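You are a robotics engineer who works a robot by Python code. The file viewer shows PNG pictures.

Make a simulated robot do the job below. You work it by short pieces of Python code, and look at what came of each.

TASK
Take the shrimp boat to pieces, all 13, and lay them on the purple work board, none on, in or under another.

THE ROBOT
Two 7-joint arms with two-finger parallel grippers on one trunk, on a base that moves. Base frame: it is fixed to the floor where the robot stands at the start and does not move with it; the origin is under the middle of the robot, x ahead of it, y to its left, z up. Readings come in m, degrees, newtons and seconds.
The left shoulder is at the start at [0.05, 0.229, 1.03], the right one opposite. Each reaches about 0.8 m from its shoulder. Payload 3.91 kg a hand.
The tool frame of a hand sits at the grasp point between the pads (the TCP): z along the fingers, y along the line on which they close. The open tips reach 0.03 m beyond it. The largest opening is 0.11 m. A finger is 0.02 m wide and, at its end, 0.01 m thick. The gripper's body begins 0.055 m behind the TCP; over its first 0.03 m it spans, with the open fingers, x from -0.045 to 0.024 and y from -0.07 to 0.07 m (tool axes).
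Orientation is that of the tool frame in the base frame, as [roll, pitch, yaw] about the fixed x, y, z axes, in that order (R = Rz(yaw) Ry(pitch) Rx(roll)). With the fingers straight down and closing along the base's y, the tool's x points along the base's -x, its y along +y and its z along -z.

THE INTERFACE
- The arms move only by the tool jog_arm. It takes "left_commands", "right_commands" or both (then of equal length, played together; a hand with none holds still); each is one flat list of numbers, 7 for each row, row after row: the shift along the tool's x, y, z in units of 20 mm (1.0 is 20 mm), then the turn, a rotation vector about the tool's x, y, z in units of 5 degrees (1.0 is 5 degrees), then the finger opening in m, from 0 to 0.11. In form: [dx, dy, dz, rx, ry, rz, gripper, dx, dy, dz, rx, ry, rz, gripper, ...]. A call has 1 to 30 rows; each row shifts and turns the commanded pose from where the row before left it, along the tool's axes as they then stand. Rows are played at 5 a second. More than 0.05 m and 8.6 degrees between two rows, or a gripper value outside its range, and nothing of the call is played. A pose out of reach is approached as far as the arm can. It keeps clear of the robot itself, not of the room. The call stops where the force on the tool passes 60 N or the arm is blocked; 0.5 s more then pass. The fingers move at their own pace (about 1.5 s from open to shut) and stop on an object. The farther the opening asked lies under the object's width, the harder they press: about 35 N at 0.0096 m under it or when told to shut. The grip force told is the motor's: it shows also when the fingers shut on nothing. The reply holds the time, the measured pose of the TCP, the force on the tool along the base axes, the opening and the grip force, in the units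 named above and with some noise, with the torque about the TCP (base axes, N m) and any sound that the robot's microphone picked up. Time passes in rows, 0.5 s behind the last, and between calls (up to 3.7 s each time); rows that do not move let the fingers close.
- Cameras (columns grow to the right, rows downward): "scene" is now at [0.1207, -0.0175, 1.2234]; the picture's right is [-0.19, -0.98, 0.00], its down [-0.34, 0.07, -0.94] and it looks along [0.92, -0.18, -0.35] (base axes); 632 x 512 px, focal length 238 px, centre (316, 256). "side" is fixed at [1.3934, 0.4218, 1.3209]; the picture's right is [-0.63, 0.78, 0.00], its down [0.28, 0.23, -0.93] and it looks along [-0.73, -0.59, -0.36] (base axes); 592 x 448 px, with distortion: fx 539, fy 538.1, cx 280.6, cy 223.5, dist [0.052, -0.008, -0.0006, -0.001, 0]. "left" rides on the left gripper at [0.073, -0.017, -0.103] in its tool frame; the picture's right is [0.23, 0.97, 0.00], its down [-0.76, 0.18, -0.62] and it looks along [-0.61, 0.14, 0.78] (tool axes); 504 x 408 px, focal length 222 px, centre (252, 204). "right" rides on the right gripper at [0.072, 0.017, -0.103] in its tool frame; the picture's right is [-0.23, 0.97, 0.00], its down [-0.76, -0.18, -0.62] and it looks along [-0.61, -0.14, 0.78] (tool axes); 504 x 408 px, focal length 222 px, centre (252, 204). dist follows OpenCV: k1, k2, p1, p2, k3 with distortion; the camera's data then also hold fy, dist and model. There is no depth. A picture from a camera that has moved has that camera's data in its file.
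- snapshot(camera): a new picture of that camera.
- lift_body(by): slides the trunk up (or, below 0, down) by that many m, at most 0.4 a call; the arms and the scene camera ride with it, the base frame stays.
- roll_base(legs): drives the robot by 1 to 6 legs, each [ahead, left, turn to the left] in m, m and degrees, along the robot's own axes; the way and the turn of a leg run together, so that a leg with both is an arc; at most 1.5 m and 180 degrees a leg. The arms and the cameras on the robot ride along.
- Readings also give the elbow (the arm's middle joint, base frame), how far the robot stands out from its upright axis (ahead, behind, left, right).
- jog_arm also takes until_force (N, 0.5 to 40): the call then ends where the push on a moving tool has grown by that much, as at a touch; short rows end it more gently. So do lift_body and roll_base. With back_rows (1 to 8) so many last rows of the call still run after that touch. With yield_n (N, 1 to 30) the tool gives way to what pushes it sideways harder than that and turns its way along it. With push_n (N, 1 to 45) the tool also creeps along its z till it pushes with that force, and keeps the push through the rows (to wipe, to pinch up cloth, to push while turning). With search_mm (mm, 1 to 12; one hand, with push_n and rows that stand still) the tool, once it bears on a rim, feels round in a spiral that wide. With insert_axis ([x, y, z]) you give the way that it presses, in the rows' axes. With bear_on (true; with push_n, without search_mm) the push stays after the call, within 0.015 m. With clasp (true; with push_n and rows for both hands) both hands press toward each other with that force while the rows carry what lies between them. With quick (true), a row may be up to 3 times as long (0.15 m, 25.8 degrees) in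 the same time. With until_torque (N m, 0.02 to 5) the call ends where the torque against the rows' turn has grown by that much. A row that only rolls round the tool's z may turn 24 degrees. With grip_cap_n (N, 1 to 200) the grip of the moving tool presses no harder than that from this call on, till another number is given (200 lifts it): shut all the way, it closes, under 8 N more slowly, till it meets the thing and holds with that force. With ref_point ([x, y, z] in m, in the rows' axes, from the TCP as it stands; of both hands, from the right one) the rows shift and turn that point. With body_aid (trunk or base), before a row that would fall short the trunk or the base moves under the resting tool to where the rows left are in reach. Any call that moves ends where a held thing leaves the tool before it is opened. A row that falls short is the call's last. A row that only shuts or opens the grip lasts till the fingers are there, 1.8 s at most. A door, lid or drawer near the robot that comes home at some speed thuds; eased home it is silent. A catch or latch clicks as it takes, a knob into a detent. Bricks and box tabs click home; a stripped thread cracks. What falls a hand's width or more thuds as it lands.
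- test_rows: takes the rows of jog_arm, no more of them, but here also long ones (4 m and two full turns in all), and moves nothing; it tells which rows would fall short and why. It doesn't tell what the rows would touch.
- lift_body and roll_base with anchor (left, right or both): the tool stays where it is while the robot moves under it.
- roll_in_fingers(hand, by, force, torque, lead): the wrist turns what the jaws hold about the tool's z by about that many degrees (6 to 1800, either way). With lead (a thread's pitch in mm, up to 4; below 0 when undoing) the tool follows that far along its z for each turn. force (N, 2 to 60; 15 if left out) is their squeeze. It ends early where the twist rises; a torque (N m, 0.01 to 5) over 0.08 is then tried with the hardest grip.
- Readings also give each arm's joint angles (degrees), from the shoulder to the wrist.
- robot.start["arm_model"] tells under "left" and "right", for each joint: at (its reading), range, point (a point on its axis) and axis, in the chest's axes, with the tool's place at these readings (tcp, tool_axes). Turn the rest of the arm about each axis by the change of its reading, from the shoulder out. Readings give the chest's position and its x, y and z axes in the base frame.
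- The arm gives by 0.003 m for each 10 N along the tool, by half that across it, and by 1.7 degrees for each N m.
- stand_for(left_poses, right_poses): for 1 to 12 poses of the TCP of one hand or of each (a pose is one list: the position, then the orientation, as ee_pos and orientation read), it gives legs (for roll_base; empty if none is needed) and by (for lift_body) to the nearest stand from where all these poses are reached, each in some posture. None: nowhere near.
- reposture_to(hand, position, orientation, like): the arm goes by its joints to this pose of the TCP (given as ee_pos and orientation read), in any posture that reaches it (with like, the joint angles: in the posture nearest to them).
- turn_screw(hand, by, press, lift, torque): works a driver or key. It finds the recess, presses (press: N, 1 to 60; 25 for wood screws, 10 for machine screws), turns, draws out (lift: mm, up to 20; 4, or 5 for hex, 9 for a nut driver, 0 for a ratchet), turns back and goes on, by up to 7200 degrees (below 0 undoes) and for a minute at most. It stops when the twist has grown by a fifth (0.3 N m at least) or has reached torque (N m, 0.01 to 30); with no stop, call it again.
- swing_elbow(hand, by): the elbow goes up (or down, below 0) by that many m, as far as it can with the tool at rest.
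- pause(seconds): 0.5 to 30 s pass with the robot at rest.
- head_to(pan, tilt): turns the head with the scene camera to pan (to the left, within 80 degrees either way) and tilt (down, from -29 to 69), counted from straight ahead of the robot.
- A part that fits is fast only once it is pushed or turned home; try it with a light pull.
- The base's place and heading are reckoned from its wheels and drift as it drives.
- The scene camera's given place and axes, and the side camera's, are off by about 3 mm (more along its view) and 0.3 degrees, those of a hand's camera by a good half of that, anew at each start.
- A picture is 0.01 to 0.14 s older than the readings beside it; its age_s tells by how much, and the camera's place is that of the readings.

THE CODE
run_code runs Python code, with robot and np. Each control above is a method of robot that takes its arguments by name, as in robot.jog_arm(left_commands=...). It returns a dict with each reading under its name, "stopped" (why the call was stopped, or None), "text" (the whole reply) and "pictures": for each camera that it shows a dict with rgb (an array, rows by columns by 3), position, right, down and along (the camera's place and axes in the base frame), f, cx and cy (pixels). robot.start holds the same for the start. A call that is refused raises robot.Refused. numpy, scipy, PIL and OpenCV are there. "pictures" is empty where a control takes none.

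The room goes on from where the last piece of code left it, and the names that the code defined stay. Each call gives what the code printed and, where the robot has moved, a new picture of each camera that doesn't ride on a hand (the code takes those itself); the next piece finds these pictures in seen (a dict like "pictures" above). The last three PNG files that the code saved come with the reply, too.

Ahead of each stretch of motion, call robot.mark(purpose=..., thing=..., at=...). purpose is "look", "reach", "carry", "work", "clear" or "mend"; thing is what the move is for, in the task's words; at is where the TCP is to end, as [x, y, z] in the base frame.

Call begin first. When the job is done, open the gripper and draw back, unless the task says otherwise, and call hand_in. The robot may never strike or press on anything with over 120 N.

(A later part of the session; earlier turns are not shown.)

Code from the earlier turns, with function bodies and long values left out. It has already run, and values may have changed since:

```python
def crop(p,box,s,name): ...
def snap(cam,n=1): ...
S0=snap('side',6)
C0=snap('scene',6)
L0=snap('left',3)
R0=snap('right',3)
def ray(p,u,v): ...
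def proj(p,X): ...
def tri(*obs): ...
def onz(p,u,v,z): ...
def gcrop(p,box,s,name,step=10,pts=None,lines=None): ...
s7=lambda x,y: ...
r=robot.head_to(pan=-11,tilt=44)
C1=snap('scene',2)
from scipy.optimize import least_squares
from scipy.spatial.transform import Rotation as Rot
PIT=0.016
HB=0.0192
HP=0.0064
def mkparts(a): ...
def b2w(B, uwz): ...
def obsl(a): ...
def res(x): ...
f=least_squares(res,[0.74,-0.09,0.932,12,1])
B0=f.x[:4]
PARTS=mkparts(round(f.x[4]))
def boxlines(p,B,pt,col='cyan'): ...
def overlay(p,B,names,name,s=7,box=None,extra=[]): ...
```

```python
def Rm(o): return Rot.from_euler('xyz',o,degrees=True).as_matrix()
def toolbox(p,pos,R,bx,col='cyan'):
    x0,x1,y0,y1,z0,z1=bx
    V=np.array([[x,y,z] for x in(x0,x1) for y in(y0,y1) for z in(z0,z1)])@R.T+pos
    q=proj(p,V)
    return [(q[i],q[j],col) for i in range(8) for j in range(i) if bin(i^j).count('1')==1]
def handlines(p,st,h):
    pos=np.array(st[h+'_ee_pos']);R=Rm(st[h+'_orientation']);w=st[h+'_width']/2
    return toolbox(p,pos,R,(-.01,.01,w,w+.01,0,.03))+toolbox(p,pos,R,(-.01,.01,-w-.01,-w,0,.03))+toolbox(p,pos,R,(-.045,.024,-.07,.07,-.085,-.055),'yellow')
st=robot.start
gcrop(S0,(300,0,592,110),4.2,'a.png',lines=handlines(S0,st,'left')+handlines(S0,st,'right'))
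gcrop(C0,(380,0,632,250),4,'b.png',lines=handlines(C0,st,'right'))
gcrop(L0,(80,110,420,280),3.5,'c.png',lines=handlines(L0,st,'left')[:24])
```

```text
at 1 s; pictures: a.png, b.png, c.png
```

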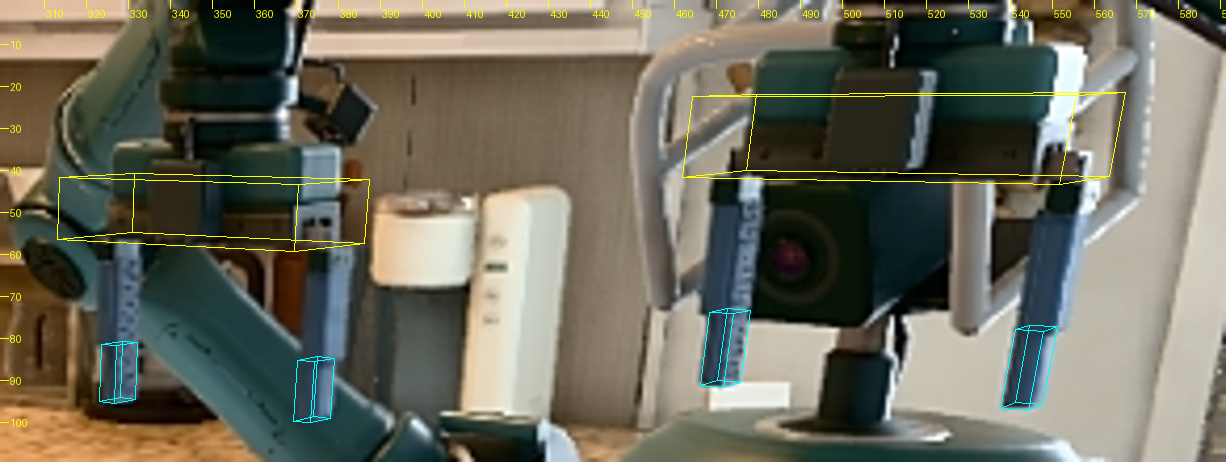

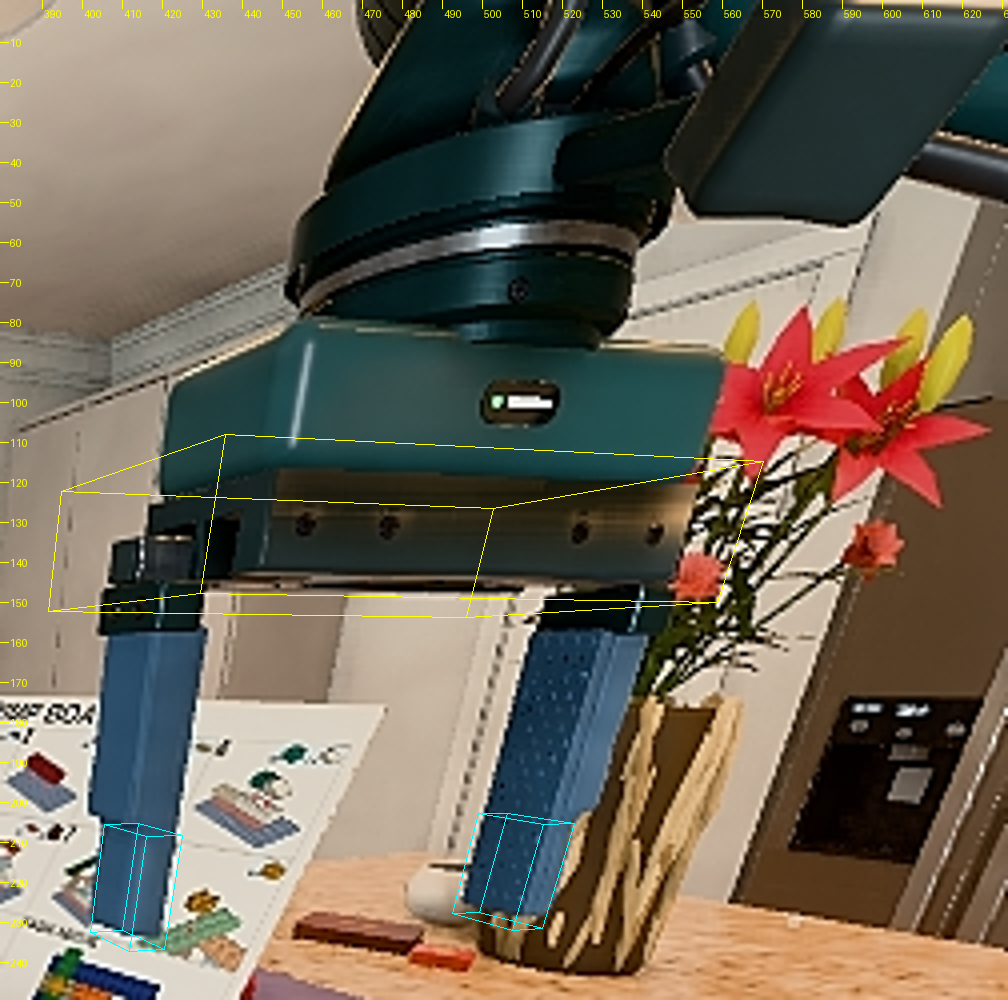

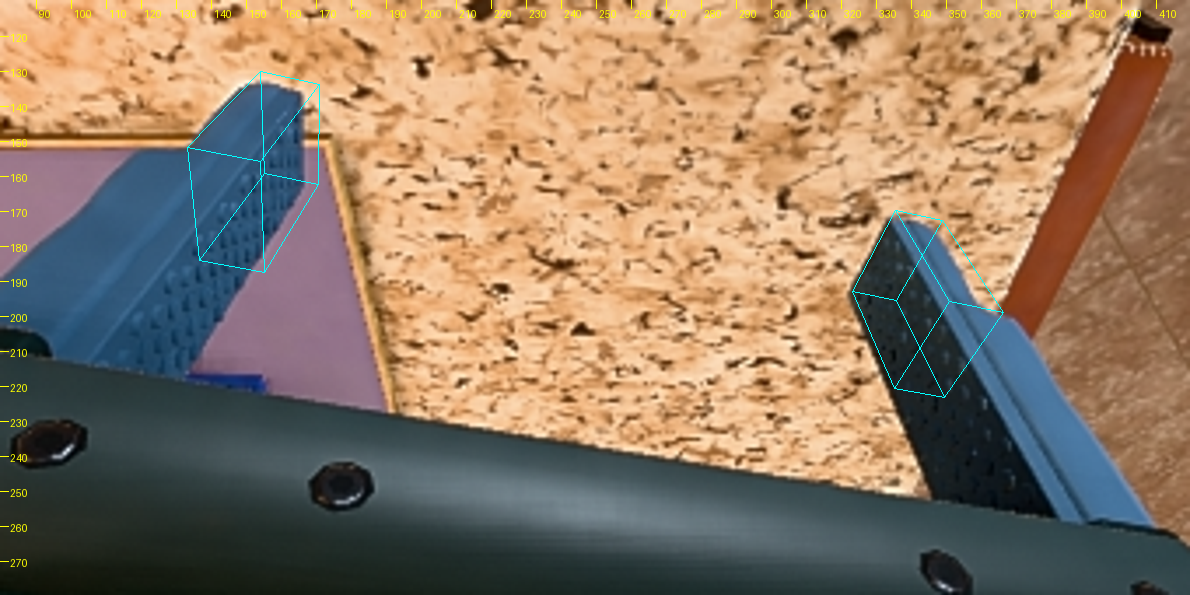

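```python
AM=robot.start['arm_model']
def fk(h,q):
    m=AM[h];R=np.eye(3);t=np.zeros(3);pts=[];axs=[]
    for i in range(7):
        p=np.array(m['point'][i]);a=np.array(m['axis'][i]);a=a/np.linalg.norm(a)
        pts.append(R@p+t);axs.append(R@a)
        Ri=Rot.from_rotvec(a*np.radians(q[i]-m['at'][i])).as_matrix()
        t=R@(p-Ri@p)+t;R=R@Ri
    return R@np.array(m['tcp'])+t, R@np.array(m['tool_axes']).T, np.array(pts)
def Rz(d): return Rot.from_euler('z',d,degrees=True).as_matrix()
def ik(h,stand,pos,R,q0,wreg=0.0003):
    # stand=(x,y,heading,chest z)
    Rs=Rz(stand[2]);p=Rs.T@(np.array(pos)-[stand[0],stand[1],stand[3]]);Rl=Rs.T@R
    rg=np.array(AM[h]['range']);q0=np.clip(q0,rg[:,0]+.5,rg[:,1]-.5)
    def rs(q):
        a,b,_=fk(h,q)
        m=np.maximum(0,15-np.minimum(q-rg[:,0],rg[:,1]-q))
        return np.r_[(a-p)*10,Rot.from_matrix(b@Rl.T).as_rotvec()*2,(q-q0)*wreg*.1,m*wreg]
    f=least_squares(rs,q0,bounds=(rg[:,0],rg[:,1]),x_scale=50)
    a,b,pts=fk(h,f.x)
    return f.x,np.linalg.norm(f.fun[:6])/10,pts@Rs.T+[stand[0],stand[1],stand[3]]
def Rside(head,tilt):
    # fingers point along heading, tilted down; camera on top
    z=Rz(head)@[np.cos(np.radians(tilt)),0,-np.sin(np.radians(tilt))]
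    x=Rz(head)@[np.sin(np.radians(tilt)),0,np.cos(np.radians(tilt))]
    return np.stack([x,np.cross(z,x),z],1)
def Rdown(camdir):
    x=Rz(camdir)@[1,0,0];z=np.array([0,0,-1.]);return np.stack([x,np.cross(z,x),z],1)
BO=np.array([0.5466,-0.0031,0]);BH=13.9
def ab(a,b,z=0.9326): return BO+Rz(BH)@[a,b,0]+[0,0,z]
def toab(X): return (Rz(BH).T@(np.array(X)-BO))[:2]
np.set_printoptions(suppress=True,precision=4,linewidth=160)
qL=np.array(st['left_joint angles']);qR=np.array(st['right_joint angles'])
def mkstand(n,t,hd,z): 
    p=Rz(10)@[n,t,0];return (p[0],p[1],hd,z)
for hd,t in[(10,-0.12),(20,-0.10),(20,-0.16)]:
  stand=mkstand(0.085,t,hd,1.15); print('STAND',np.round(stand,3),toab([stand[0],stand[1],0]))
  for bh in(-76,-55):
    c=ab(0.075 if bh==-76 else 0.095,-0.115);B=np.r_[c-Rz(bh)@[0.096,0,0],bh]
    for nm,h,pos,R,q0 in[('H0','left',b2w(B0,[0,0,.035]),Rside(11.4,30),[60,30,-60,60,0,0,0]),('H','left',b2w(B,[0,0,.06]),Rside(bh,15),[60,30,-60,60,0,0,0]),('H2','left',b2w(B,[0.07,0,.04]),Rside(bh,22),[60,30,-60,60,0,0,0]),
        ('Pu','right',b2w(B,[0.032,0,.107]),Rdown(bh-90),qR),('Pw','right',b2w(B,[0.032,0,.107]),Rdown(bh),qR),('lay','right',ab(.15,-.38,.963),Rdown(bh),qR),('lay2','right',ab(.2,-.25,.963),Rdown(bh),qR)]:
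        q,e,pts=ik(h,stand,pos,R,np.array(q0,float));print(bh,nm,q.round(0),round(e,4),pts[3].round(2))
```

```text
STAND [ 0.105 -0.103 10.     1.15 ] [-0.4532  0.0088]
-76 H0 [ 84.  -6. -99.  66.  26. -72. -89.] 0.0 [0.42 0.13 1.12]
-76 H [ 66.  35. -73.  84. -43.  43. -73.] 0.0 [0.32 0.33 1.05]
-76 H2 [ 73.  25. -84.  79. -47.  36. -65.] 0.0 [0.37 0.29 1.07]
-76 Pu [ 113.    8. -114.   68.  -61.   81. -131.] 0.0 [ 0.48 -0.29  1.26]
-76 Pw [ 111.   16. -105.   97.  -90.   75. -172.] 0.1113 [ 0.49 -0.34  1.25]
-76 lay [ 117.   39. -147.   97. -126.   37. -172.] 0.1718 [ 0.45 -0.47  1.25]
-76 lay2 [ 117.   22. -147.   90. -112.   32. -172.] 0.1574 [ 0.47 -0.38  1.27]
-55 H0 [ 84.  -6. -99.  66.  26. -72. -89.] 0.0 [0.42 0.13 1.12]
-55 H [  84.   41. -102.  104.  -50.    1.  -49.] 0.0 [0.32 0.36 1.12]
-55 H2 [  73.   28.  -86.   92. -102.   18.   -4.] 0.0 [0.36 0.3  1.07]
-55 Pu [ 112.    9. -112.   69.  -63.   82. -151.] 0.0 [ 0.48 -0.3   1.26]
-55 Pw [ 141.    0. -147.  112. -101.   21. -172.] 0.1381 [ 0.4  -0.27  1.38]
-55 lay [  82.   25. -147.    2. -164.  -87. -145.] 0.1639 [ 0.49 -0.39  1.1 ]
-55 lay2 [ 114.   27. -147.   90. -140.   19. -172.] 0.1791 [ 0.48 -0.41  1.25]
STAND [ 0.101 -0.084 20.     1.15 ] [-0.4518  0.0288]
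-76 H0 [  77.  -23.  -90.   49.   19.  -64. -100.] 0.0066 [0.37 0.11 1.09]
-76 H [ 70.  17. -77.  70. -41.  47. -76.] 0.0 [0.31 0.31 1.05]
-76 H2 [ 75.   6. -85.  63. -43.  42. -71.] 0.0 [0.35 0.26 1.07]
-76 Pu [ 117.   26. -117.   84.  -64.   80. -124.] 0.0 [ 0.51 -0.31  1.27]
-76 Pw [ 108.   32. -101.  104.  -90.   85. -172.] 0.0987 [ 0.52 -0.33  1.23]
-76 lay [ 119.   55. -147.  102. -127.   49. -172.] 0.1809 [ 0.47 -0.46  1.23]
-76 lay2 [ 120.   38. -147.   97. -115.   42. -172.] 0.1554 [ 0.5  -0.38  1.26]
-55 H0 [  77.  -23.  -90.   49.   19.  -64. -100.] 0.0066 [0.37 0.11 1.09]
-55 H [ 80.  24. -97.  93. -52.   7. -48.] 0.0 [0.3  0.35 1.1 ]
-55 H2 [  87.    9. -106.   78.  -49.    7.  -42.] 0.0 [0.35 0.28 1.13]
-55 Pu [ 116.   28. -114.   85.  -66.   81. -145.] 0.0 [ 0.51 -0.31  1.27]
-55 Pw [ 141.   16. -147.  120. -100.   35. -172.] 0.133 [ 0.44 -0.28  1.37]
-55 lay [  80.   39. -147.    2. -164.  -91. -147.] 0.1619 [ 0.52 -0.38  1.09]
-55 lay2 [ 115.   43. -147.   98. -139.   32. -172.] 0.185 [ 0.5  -0.4   1.24]
STAND [ 0.111 -0.143 20.     1.15 ] [-0.4559 -0.0311]
-76 H0 [ 80. -12. -93.  61.  22. -66. -97.] 0.0 [0.39 0.11 1.1 ]
-76 H [ 69.  24. -75.  72. -39.  52. -78.] 0.0 [0.3  0.28 1.05]
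-76 H2 [ 74.  15. -83.  68. -43.  46. -72.] 0.0 [0.34 0.24 1.07]
-76 Pu [ 115.   16. -115.   76.  -62.   80. -122.] 0.0 [ 0.52 -0.31  1.27]
-76 Pw [ 104.   23.  -96.   97.  -90.   86. -172.] 0.0916 [ 0.54 -0.34  1.22]
-76 lay [ 121.   49. -147.  104. -120.   50. -172.] 0.1633 [ 0.49 -0.49  1.25]
-76 lay2 [ 120.   31. -147.   96. -108.   40. -172.] 0.1451 [ 0.52 -0.4   1.27]
-55 H0 [ 80. -12. -93.  61.  22. -66. -97.] 0.0 [0.39 0.11 1.1 ]
-55 H [ 73.  33. -87.  95. -54.  16. -53.] 0.0 [0.27 0.32 1.07]
-55 H2 [  83.   19. -100.   83.  -52.   13.  -46.] 0.0 [0.33 0.27 1.11]
-55 Pu [ 114.   18. -113.   77.  -64.   81. -142.] 0.0 [ 0.52 -0.32  1.27]
-55 Pw [ 141.    7. -147.  115.  -95.   28. -172.] 0.1301 [ 0.44 -0.3   1.38]
-55 lay [ 115.   53. -147.  103. -146.   37. -172.] 0.1979 [ 0.49 -0.51  1.22]
-55 lay2 [ 117.   34. -147.   99. -130.   33. -172.] 0.1733 [ 0.52 -0.42  1.25]
at 1 s; pictures: none, as the robot has not moved
```

```python
stand=mkstand(0.085,-0.18,22,1.18);print(stand)
th=np.radians(22);d=Rz(-11)@[stand[0],stand[1],0]/np.sinc(th/2/np.pi)
robot.mark(purpose='reach',thing='shrimp boat',at=[0.44,0.10,1.224])
r=robot.lift_body(by=0.15,anchor='both');print(r['stopped'],r['chest position'],r['left_ee_pos'],r['right_ee_pos'])
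r=robot.roll_base(legs=[[float(d[0]),float(d[1]),22.0]]);print(r['text'])
st=r
```

```text
(np.float64(0.11496533098608516), np.float64(-0.16250530044050837), 22, 1.18)
None [0.0001, 0.0005, 1.1767] [0.3992, 0.1192, 1.2222] [0.3498, -0.2276, 1.1836]
time: 9.9
left_ee_pos: [0.4333, 0.0982, 1.224]
left_orientation: [-180.0, 0.0, -162.5]
left_ft_force: [-0.9, -0.1, -0.4]
left_moment: [0.01, -0.01, -0.01]
left_width: 0.1102
left_grasp_force: 0.1
left_joint angles: [138.4, 30.5, -109.0, 96.4, -48.9, 94.0, -119.6]
left_elbow: [0.2022, 0.291, 1.3793]
right_ee_pos: [0.4883, -0.2466, 1.1844]
right_orientation: [179.9, 0.1, -162.6]
right_ft_force: [0.4, 0.6, -0.9]
right_moment: [0.0, -0.02, 0.01]
right_width: 0.11
right_grasp_force: 0.0
right_joint angles: [141.5, 54.3, -111.8, 115.7, -55.1, 97.1, -122.0]
right_elbow: [0.4015, -0.5281, 1.3274]
trunk travel left (down, up): [-0.397, 0.106]
robot x, y, heading: [0.0861, -0.1343, 17.5]
stands out: [0.446, 0.295, 0.438, 0.538]
chest position: [0.0852, -0.1342, 1.1772]
chest axes: [[0.9539, 0.3, 0.0], [-0.3, 0.9539, 0.0], [0.0, 0.0, 1.0]]
head pan, tilt: [-10.9, 44.0]
stops so far: 1
stopped in leg 1: the robot was blocked (the scanner: something stands in the base's way); the commanded pose is now the measured one
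at 10 s; pictures: scene, side
```

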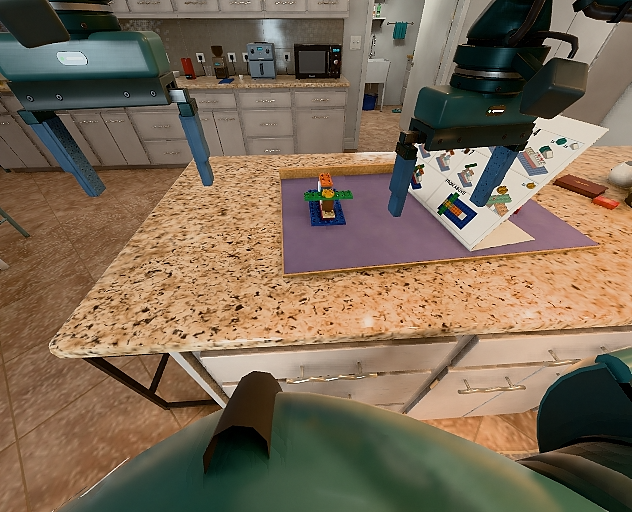

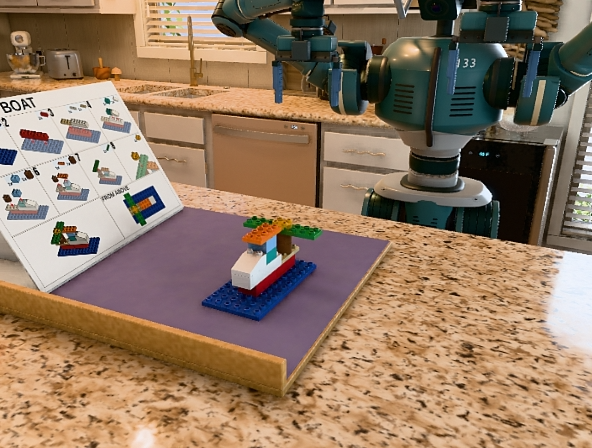

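```python
S1=snap('side',2);C2=snap('scene',2);L1=snap('left');R1=snap('right')
gcrop(S1,(210,0,592,130),3.2,'a.png',lines=handlines(S1,st,'left')+handlines(S1,st,'right'))
overlay(C2,B0,['blue','green','orange','tan'],'b.png',s=14)
def curstand(st):
    ax=np.array(st['chest axes']);c=st['chest position'];return (c[0],c[1],np.degrees(np.arctan2(ax[0,1],ax[0,0])),c[2])
stand=curstand(st)
def tip2tcp(tip,R): return np.array(tip)-0.03*R[:,2]
RH0=Rside(11.4,27);pH0=tip2tcp(b2w(B0,[.044,0,.023]),RH0)
Bw=np.r_[ab(0.066,-0.016),BH-90]
RH1=Rside(Bw[3],27);pH1=tip2tcp(b2w(Bw,[.044,0,.023]),RH1)
for q0 in([80,-10,-93,61,22,-66,-97],[80,-10,-93,61,-150,66,83],[110,0,-130,61,-120,66,83],[60,-10,-60,61,-150,66,83],[60,-10,-50,61,0,-66,-83]):
    q,e,pts=ik('left',stand,pH0,RH0,np.array(q0,float));print(q.round(0),round(e,4),pts[3].round(3))
    out=[]
    for s in np.linspace(0,1,31)[1:]:
        q,e,pts=ik('left',stand,pH0+(pH1-pH0)*s,Rside(11.4+(Bw[3]-11.4)*s,27),q,wreg=0.001);out.append((q.round(0),round(e,4),pts[3].round(2)))
    for o in out[4::5]:print('    ',*o)
```

```text
[ 75. -17. -91.  45.  15. -57. -98.] 0.0 [0.365 0.078 1.101]
     [  75.   -3.  -91.   64.   16.  -50. -105.] 0.0 [0.36 0.15 1.1 ]
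     [  77.    7.  -94.   74.   23.  -37. -114.] 0.0 [0.35 0.21 1.1 ]
     [  83.   14. -103.   79.   36.  -19. -124.] 0.0 [0.34 0.24 1.14]
     [  96.   13. -124.   78.   45.    5. -123.] 0.0 [0.34 0.24 1.2 ]
     [ 100.   12. -132.   74.   33.   26. -113.] 0.0 [0.34 0.24 1.22]
     [  98.   13. -132.   67.   20.   43. -110.] 0.0 [0.34 0.24 1.21]
[  83.  -19. -108.   45. -151.   54.   91.] 0.0 [0.371 0.074 1.136]
     [  94.   -9. -122.   64. -150.   41.  101.] 0.0 [0.37 0.13 1.19]
     [  82.    6. -102.   74. -157.   34.   76.] 0.0001 [0.35 0.2  1.13]
     [  78.   14.  -94.   79. -139.   23.   43.] 0.0 [0.33 0.24 1.11]
     [  98.   12. -127.   78. -120.   -7.   44.] 0.0 [0.34 0.24 1.21]
     [ 100.   12. -132.   74. -147.  -26.   67.] 0.0 [0.34 0.24 1.22]
     [ 101.   11. -137.   67. -152.  -45.   66.] 0.0 [0.34 0.23 1.22]
[  83.  -19. -109.   45. -150.   54.   91.] 0.0 [0.371 0.073 1.138]
     [  94.   -9. -122.   64. -150.   41.  101.] 0.0 [0.37 0.13 1.19]
     [  82.    6. -102.   74. -157.   34.   76.] 0.0001 [0.35 0.2  1.13]
     [  78.   14.  -94.   79. -139.   23.   43.] 0.0 [0.33 0.24 1.11]
     [  98.   12. -127.   78. -120.   -7.   44.] 0.0 [0.34 0.24 1.21]
     [ 100.   12. -132.   74. -147.  -26.   67.] 0.0 [0.34 0.24 1.22]
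     [ 101.   11. -137.   67. -152.  -45.   66.] 0.0 [0.34 0.23 1.22]
[  83.  -18. -108.   45. -152.   54.   90.] 0.0 [0.371 0.074 1.135]
     [  94.   -9. -122.   64. -150.   41.  101.] 0.0 [0.37 0.13 1.19]
     [  82.    6. -102.   74. -157.   34.   76.] 0.0001 [0.35 0.2  1.13]
     [  78.   14.  -94.   79. -139.   23.   43.] 0.0 [0.33 0.24 1.11]
     [  98.   12. -127.   78. -120.   -7.   44.] 0.0 [0.34 0.24 1.21]
     [ 100.   12. -132.   74. -147.  -26.   67.] 0.0 [0.34 0.24 1.22]
     [ 101.   11. -137.   67. -152.  -45.   66.] 0.0 [0.34 0.23 1.22]
[  72.  -17.  -85.   45.    9.  -57. -102.] 0.0 [0.361 0.076 1.089]
     [  74.   -3.  -90.   64.   16.  -50. -106.] 0.0 [0.36 0.15 1.09]
     [  76.    7.  -93.   74.   23.  -37. -115.] 0.0 [0.35 0.21 1.1 ]
     [  83.   14. -102.   79.   37.  -19. -125.] 0.0 [0.34 0.24 1.14]
     [  97.   13. -124.   78.   46.    5. -124.] 0.0 [0.34 0.24 1.2 ]
     [ 100.   12. -132.   74.   33.   26. -113.] 0.0 [0.34 0.24 1.22]
     [  98.   13. -132.   67.   20.   43. -110.] 0.0 [0.34 0.24 1.21]
at 10 s; pictures: a.png, b.png
```

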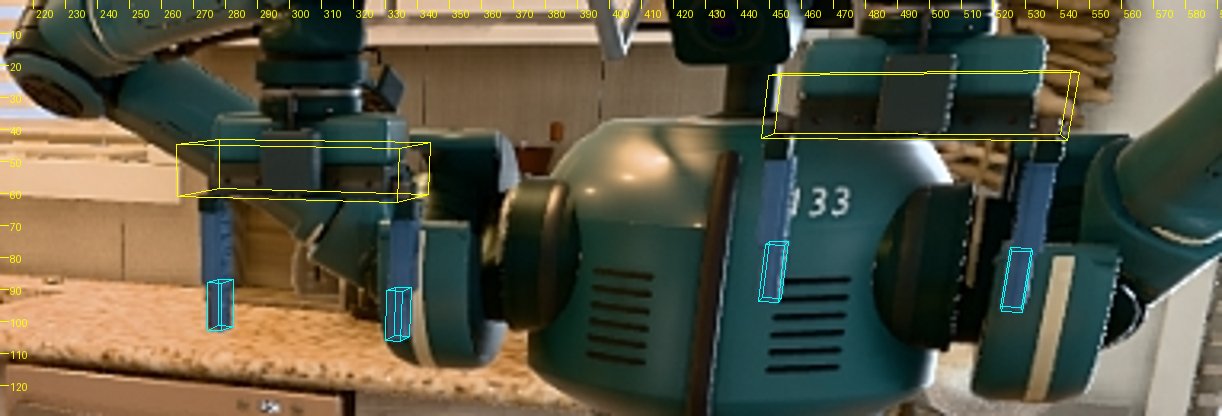

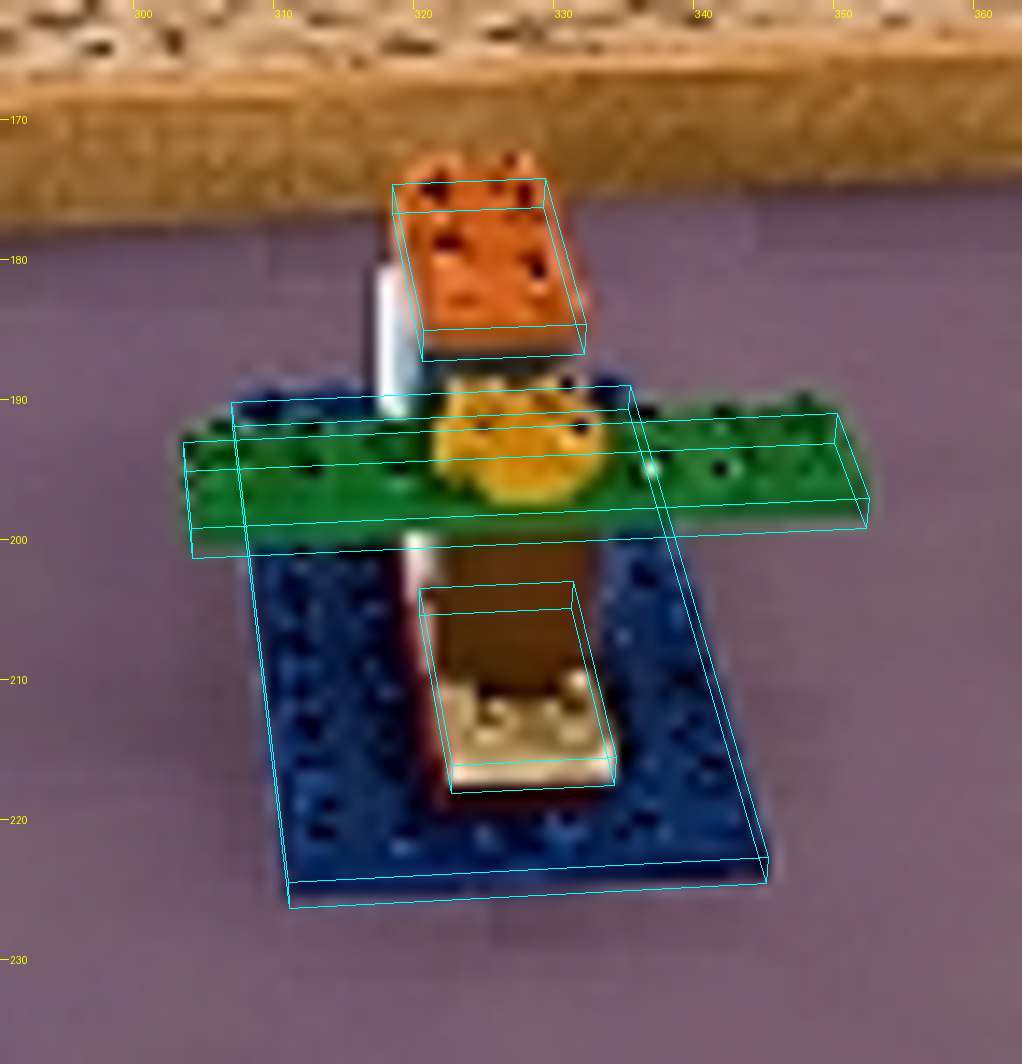

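```python
from scipy.spatial.transform import Slerp
CMD={};WID={'left':0.11,'right':0.11}
def meas(h,s=None):
    s=s or st; return np.array(s[h+'_ee_pos'],float),Rm(s[h+'_orientation'])
def sync(h): CMD[h]=meas(h)
sync('left');sync('right')
def plan(h,wps,acc=0.45,start=None):
    # wps: (pos,R,width,vmax,blend); returns poses at 5 Hz, corners rounded
    p0,R0=start or CMD[h]
    P=[np.array(p0)]+[np.array(w[0],float) for w in wps];Rs=[R0]+[w[1] for w in wps]
    rv=[Rot.from_matrix(Rs[i].T@Rs[i+1]).as_rotvec() for i in range(len(wps))]
    KR=0.28
    L=np.array([max(np.linalg.norm(P[i+1]-P[i]),KR*np.linalg.norm(rv[i]),1e-5) for i in range(len(wps))]);S=np.r_[0,np.cumsum(L)]
    bl=[0]+[min(wps[i][4] if len(wps[i])>4 else 0,L[i]*.5,L[i+1]*.5) for i in range(len(wps)-1)]+[0]
    def ramp(x,b): return np.maximum(x,0) if b<=0 else np.where(x<-b,0,np.where(x>b,x,(x+b)**2/(4*b)))
    def pose(s):
        fr=[float(ramp(s-S[i],bl[i])-ramp(s-S[i+1],bl[i+1]))/L[i] for i in range(len(wps))]
        p=P[0]+sum(f*(P[i+1]-P[i]) for i,f in enumerate(fr));R=Rs[0]
        for f,v in zip(fr,rv): R=R@Rot.from_rotvec(v*f).as_matrix()
        return p,R
    ss=np.linspace(0,S[-1],600);seg=np.clip(np.searchsorted(S,ss,side='left')-1,0,len(wps)-1)
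    v=np.array([wps[i][3] for i in seg],float);ds=ss[1];v[0]=v[-1]=0.01
    for i in range(1,len(v)): v[i]=min(v[i],np.sqrt(v[i-1]**2+2*acc*ds))
    for i in range(len(v)-2,-1,-1): v[i]=min(v[i],np.sqrt(v[i+1]**2+2*acc*ds))
    t=np.r_[0,np.cumsum(2*ds/(v[1:]+v[:-1]))];n=max(1,int(np.ceil(t[-1]/0.2)))
    out=[]
    for k in range(1,n+1):
        s=np.interp(t[-1]*k/n,t,ss);i=int(np.clip(np.searchsorted(S,s-1e-9)-1,0,len(wps)-1))
        out.append((*pose(s),wps[i][2]))
    return out
def rows(h,poses):
    p,R=CMD[h];o=[]
    for q,Q,w in poses:
        o+=list(R.T@(q-p)/0.02)+list(np.degrees(Rot.from_matrix(R.T@Q).as_rotvec())/5)+[w];p,R=q,Q
    return [float(x) for x in o]
def hold(h,n,w=None,at=None): return [(*(at or CMD[h])[:2],WID[h] if w is None else w)]*n
def brief(r):
    for h in('left','right'):
        print(h[0],np.array(r[h+'_ee_pos']),r[h+'_orientation'],'F',r[h+'_ft_force'],'M',r[h+'_moment'],'w',r[h+'_width'],r[h+'_grasp_force'],'q',np.round(r[h+'_joint angles']).astype(int),'el',np.round(r[h+'_elbow'],2))
    known=('left_','right_','trunk t','robot x','stands out','chest','head pan')
    print(' | '.join(l for l in r['text'].split('\n') if not l.startswith(known)),'| chest z',r['chest position'][2])
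def go(left=None,right=None,quiet=False,**kw):
    global st
    D={h:list(p) for h,p in(('left',left),('right',right)) if p}
    n=max(len(p) for p in D.values())
    for h in D: D[h]+=[D[h][-1]]*(n-len(D[h]))
    for k in range(0,n,30):
        st=robot.jog_arm(**{h+'_commands':rows(h,D[h][k:k+30]) for h in D},**kw)
        for h in D: CMD[h]=D[h][k:k+30][-1][:2];WID[h]=D[h][k:k+30][-1][2]
        if st['stopped']:
            for h in D: sync(h)
            print('STOPPED',st['stopped']);break
    if not quiet: brief(st)
    return st
def test(left=None,right=None):
    D={h:list(p) for h,p in(('left',left),('right',right)) if p};n=max(len(p) for p in D.values())
    for h in D:
        D[h]+=[D[h][-1]]*(n-len(D[h]))
        if n>30: D[h]=[D[h][i] for i in np.linspace(0,n-1,30).round().astype(int)]
    r=robot.test_rows(**{h+'_commands':rows(h,D[h]) for h in D});print(n,'rows:',r['text']);return r
PS=ab(0.07,-0.30,1.15)
pr=plan('right',[((CMD['right'][0]+PS)/2,Rdown(105),0.045,0.2,0.1),(PS,Rdown(BH),0.045,0.2)])
r=test(right=pr);print(r.keys())
pre=pH0-0.065*RH0[:,2]
q1,e,pts=ik('left',stand,pre,RH0,np.array([75,-12,-91,60,15,-65,-98.]));print(q1,e,pre)
qa=np.array(st['left_joint angles'])
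for s in np.linspace(0,1,9):
    p,R,pts=fk('left',qa+(q1-qa)*s);T=lambda x:(Rz(stand[2])@x+[stand[0],stand[1],stand[3]]).round(3)
    print(T(p),T(p+R@[.085,0,-.12]),T(pts[5]),T(pts[3]))
```

```text
25 rows: every row is in reach
dict_keys(['stopped', 'text', 'every row is in reach', 'pictures'])
[ 76.3138  -9.4656 -90.1357  68.0753  14.0547 -72.4694 -95.6488] 3.4624329240015656e-07 [ 0.6963 -0.0973  0.9987]
[0.431 0.099 1.224] [0.35  0.073 1.344] [0.431 0.099 1.414] [0.202 0.29  1.38 ]
[0.479 0.007 1.203] [0.39  0.023 1.319] [0.465 0.077 1.379] [0.241 0.277 1.36 ]
[ 0.523 -0.076  1.203] [ 0.429 -0.029  1.305] [0.494 0.053 1.339] [0.278 0.261 1.334]
[ 0.571 -0.136  1.214] [ 0.469 -0.072  1.299] [0.517 0.026 1.297] [0.309 0.243 1.302]
[ 0.624 -0.166  1.22 ] [ 0.513 -0.102  1.293] [ 0.533 -0.002  1.253] [0.335 0.223 1.266]
[ 0.676 -0.167  1.206] [ 0.558 -0.117  1.277] [ 0.543 -0.032  1.208] [0.354 0.201 1.226]
[ 0.715 -0.148  1.161] [ 0.598 -0.119  1.244] [ 0.545 -0.064  1.164] [0.365 0.176 1.185]
[ 0.726 -0.121  1.087] [ 0.624 -0.115  1.193] [ 0.541 -0.097  1.123] [0.369 0.149 1.145]
[ 0.696 -0.097  0.999] [ 0.629 -0.111  1.129] [ 0.53  -0.131  1.085] [0.366 0.12  1.106]
at 10 s; pictures: scene, side
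```

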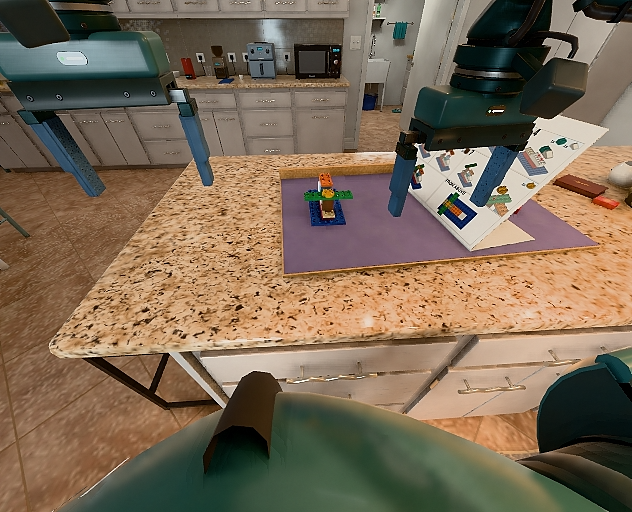

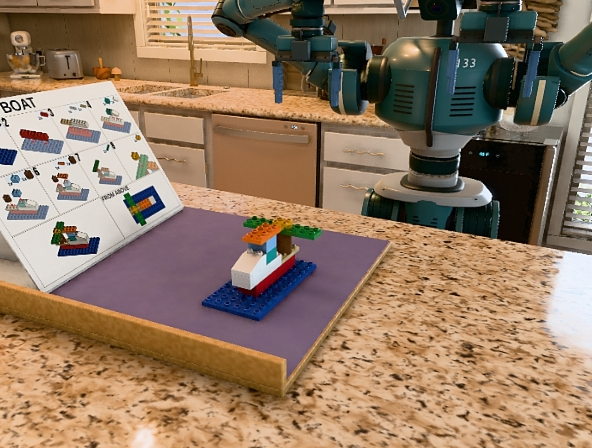

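```python
PS=ab(0.06,-0.36,1.13)
pr=plan('right',[((CMD['right'][0]+PS)/2,Rdown(105),0.046,0.2,0.1),(PS,Rdown(BH),0.046,0.2)])
robot.mark(purpose='reach',thing='shrimp boat',at=PS.tolist())
go(left=hold('left',len(pr),0.052),right=pr)
R2=snap('right',2);crop(R2,(0,0,504,408),2,'a.png')
```

```text
l [0.4333 0.0982 1.224 ] [-180.0, 0.1, -162.5] F [0.1, 0.1, -0.1] M [-0.03, 0.0, 0.05] w 0.0516 0.1 q [ 138   30 -109   96  -49   94 -120] el [0.2  0.29 1.38]
r [ 0.6902 -0.3364  1.1293] [-179.8, 0.4, 13.9] F [0.9, 0.7, 0.4] M [0.01, -0.01, 0.01] w 0.0465 0.2 q [ 128   49 -125   75  -66   93   22] el [ 0.44 -0.5   1.3 ]
time: 15.2 | left joints allow a turn about the tool's z of: [60.0, -310.0] | right joints allow a turn about the tool's z of: [150.0, -190.0] | stops so far: 1 | chest z 1.1764
at 15 s; pictures: scene, side, a.png
```

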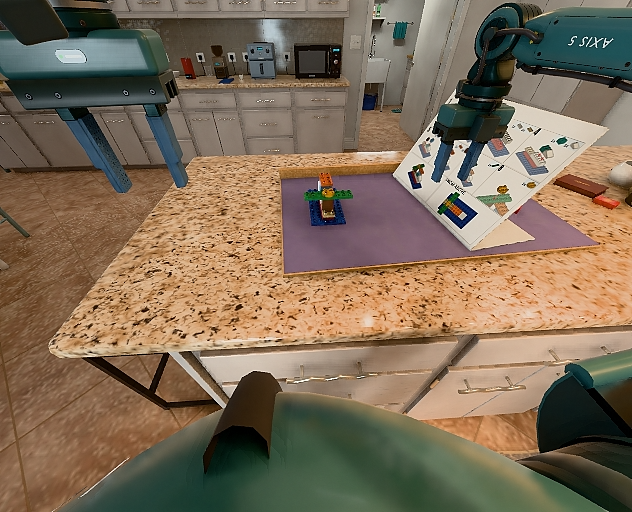

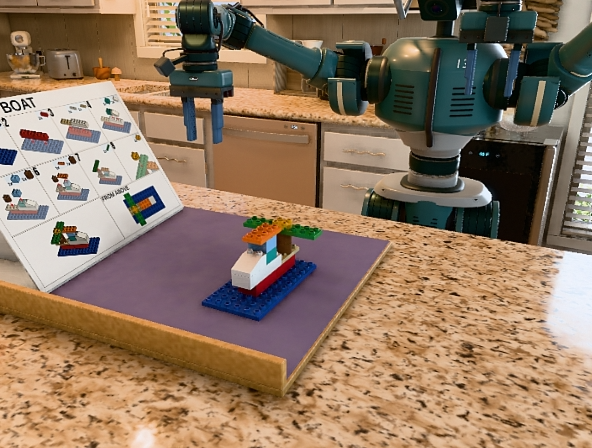

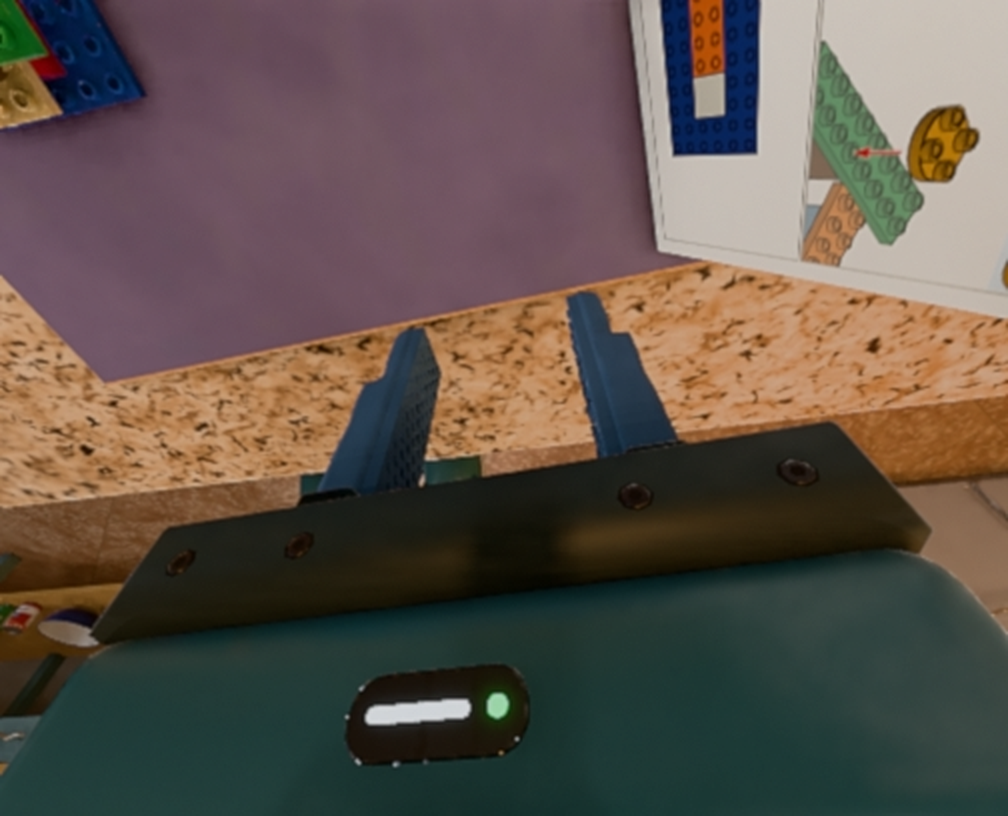

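```python
def eul(R): return [float(x) for x in Rot.from_matrix(R).as_euler('xyz',degrees=True)]
pre=pH0-0.095*RH0[:,2]
q1,e,pts=ik('left',stand,pre,RH0,np.array([76,-8,-91,70,15,-70,-96.]));print(q1,e,pre)
robot.mark(purpose='reach',thing='shrimp boat',at=pH0.tolist())
st=robot.reposture_to(hand='left',position=pre.tolist(),orientation=eul(RH0),like=q1.tolist());brief(st)
sync('left')
L2=snap('left',2);overlay(L2,B0,['blue','green','tan','red1','orange'],'a.png',s=6)
```

```text
[ 77.484   -7.5496 -90.1965  76.1002  14.8607 -78.4145 -94.2058] 3.50844901056375e-08 [ 0.6701 -0.1026  1.0123]
l [ 0.6695 -0.103   1.0118] [-179.9, -63.2, 11.6] F [0.7, 0.2, -0.2] M [0.0, -0.01, -0.03] w 0.0516 0.0 q [ 78  -7 -90  77  15 -79 -94] el [0.37 0.13 1.11]
r [ 0.6901 -0.3363  1.1293] [-179.7, 0.2, 14.1] F [-0.2, -0.3, -0.3] M [-0.01, 0.0, 0.01] w 0.0465 0.0 q [ 128   49 -125   75  -66   93   22] el [ 0.44 -0.5   1.3 ]
time: 19.6 | stops so far: 1 | chest z 1.1764
at 20 s; pictures: scene, side, a.png
```

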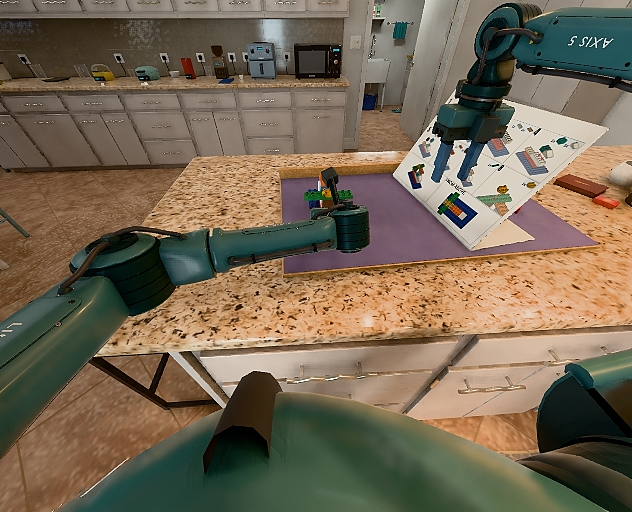

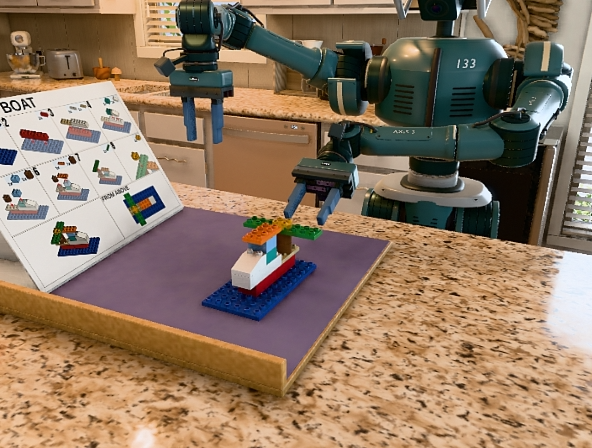

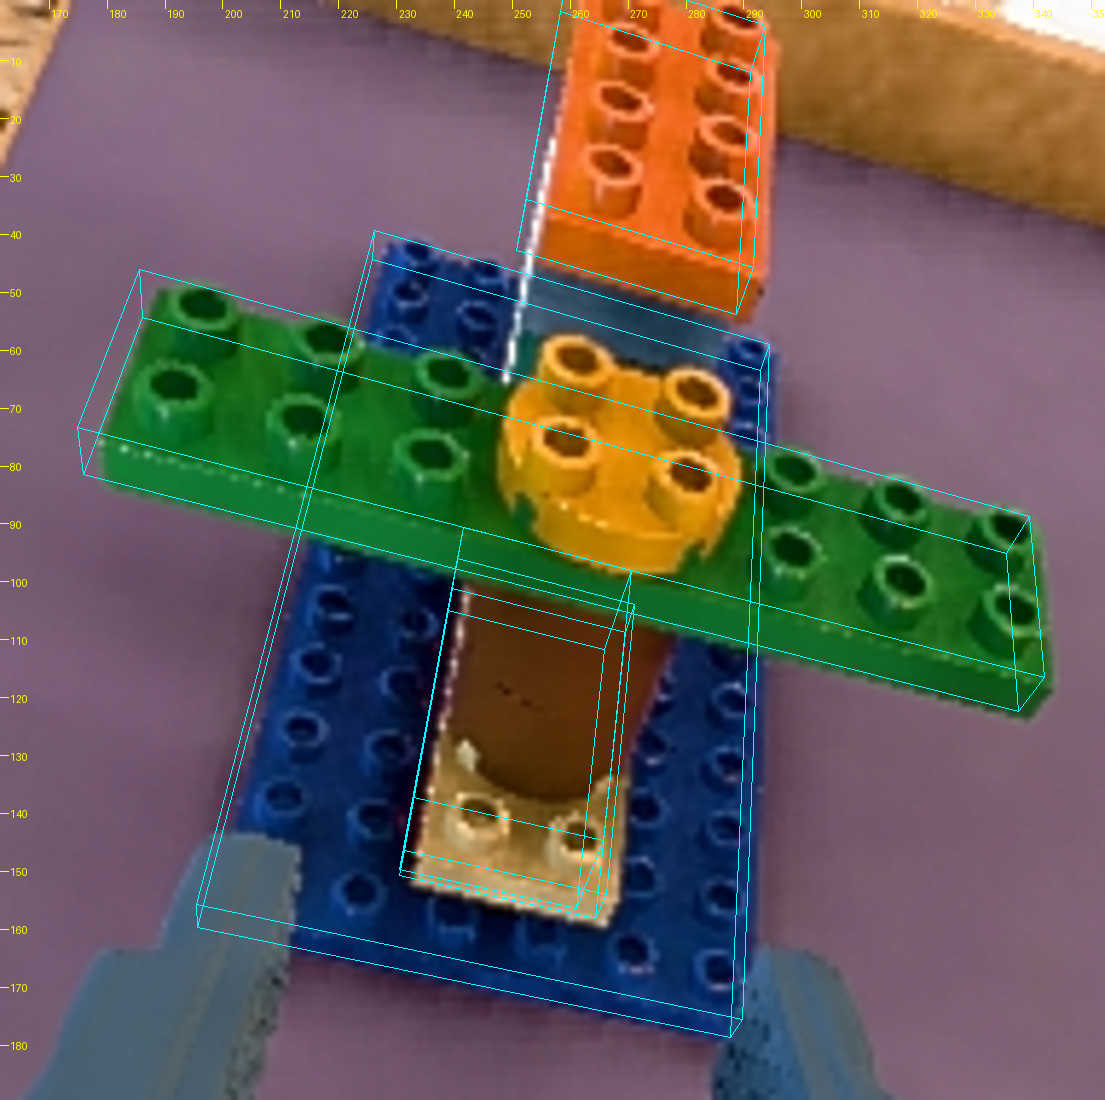

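```python
def intool(p,pos,R):
    q=dict(p);q['position']=R.T@(p['position']-pos)
    for k in('right','down','along'):q[k]=R.T@p[k]
    return q
LT=intool(L2,*meas('left'));LT0=intool(L0,*meas('left',robot.start));print(LT['position'],LT0['position'])
RT=intool(R2,*meas('right'));print(RT['position'])
gcrop(L2,(185,130,320,200),8,'a.png',pts=proj(LT,[[.01,s*.0258,.03] for s in(-1,1)]+[[-.01,s*.0258,.03] for s in(-1,1)]))
gcrop(L0,(130,120,360,200),5,'b.png',pts=proj(LT,[[.01,s*.0551,.03] for s in(-1,1)]+[[-.01,s*.0551,.03] for s in(-1,1)]))
gcrop(L2,(170,20,350,185),6.5,'c.png')
```

```text
[ 0.0733 -0.0173 -0.1028] [ 0.0714 -0.0182 -0.1038]
[ 0.0735  0.0178 -0.1039]
at 20 s; pictures: a.png, b.png, c.png
```

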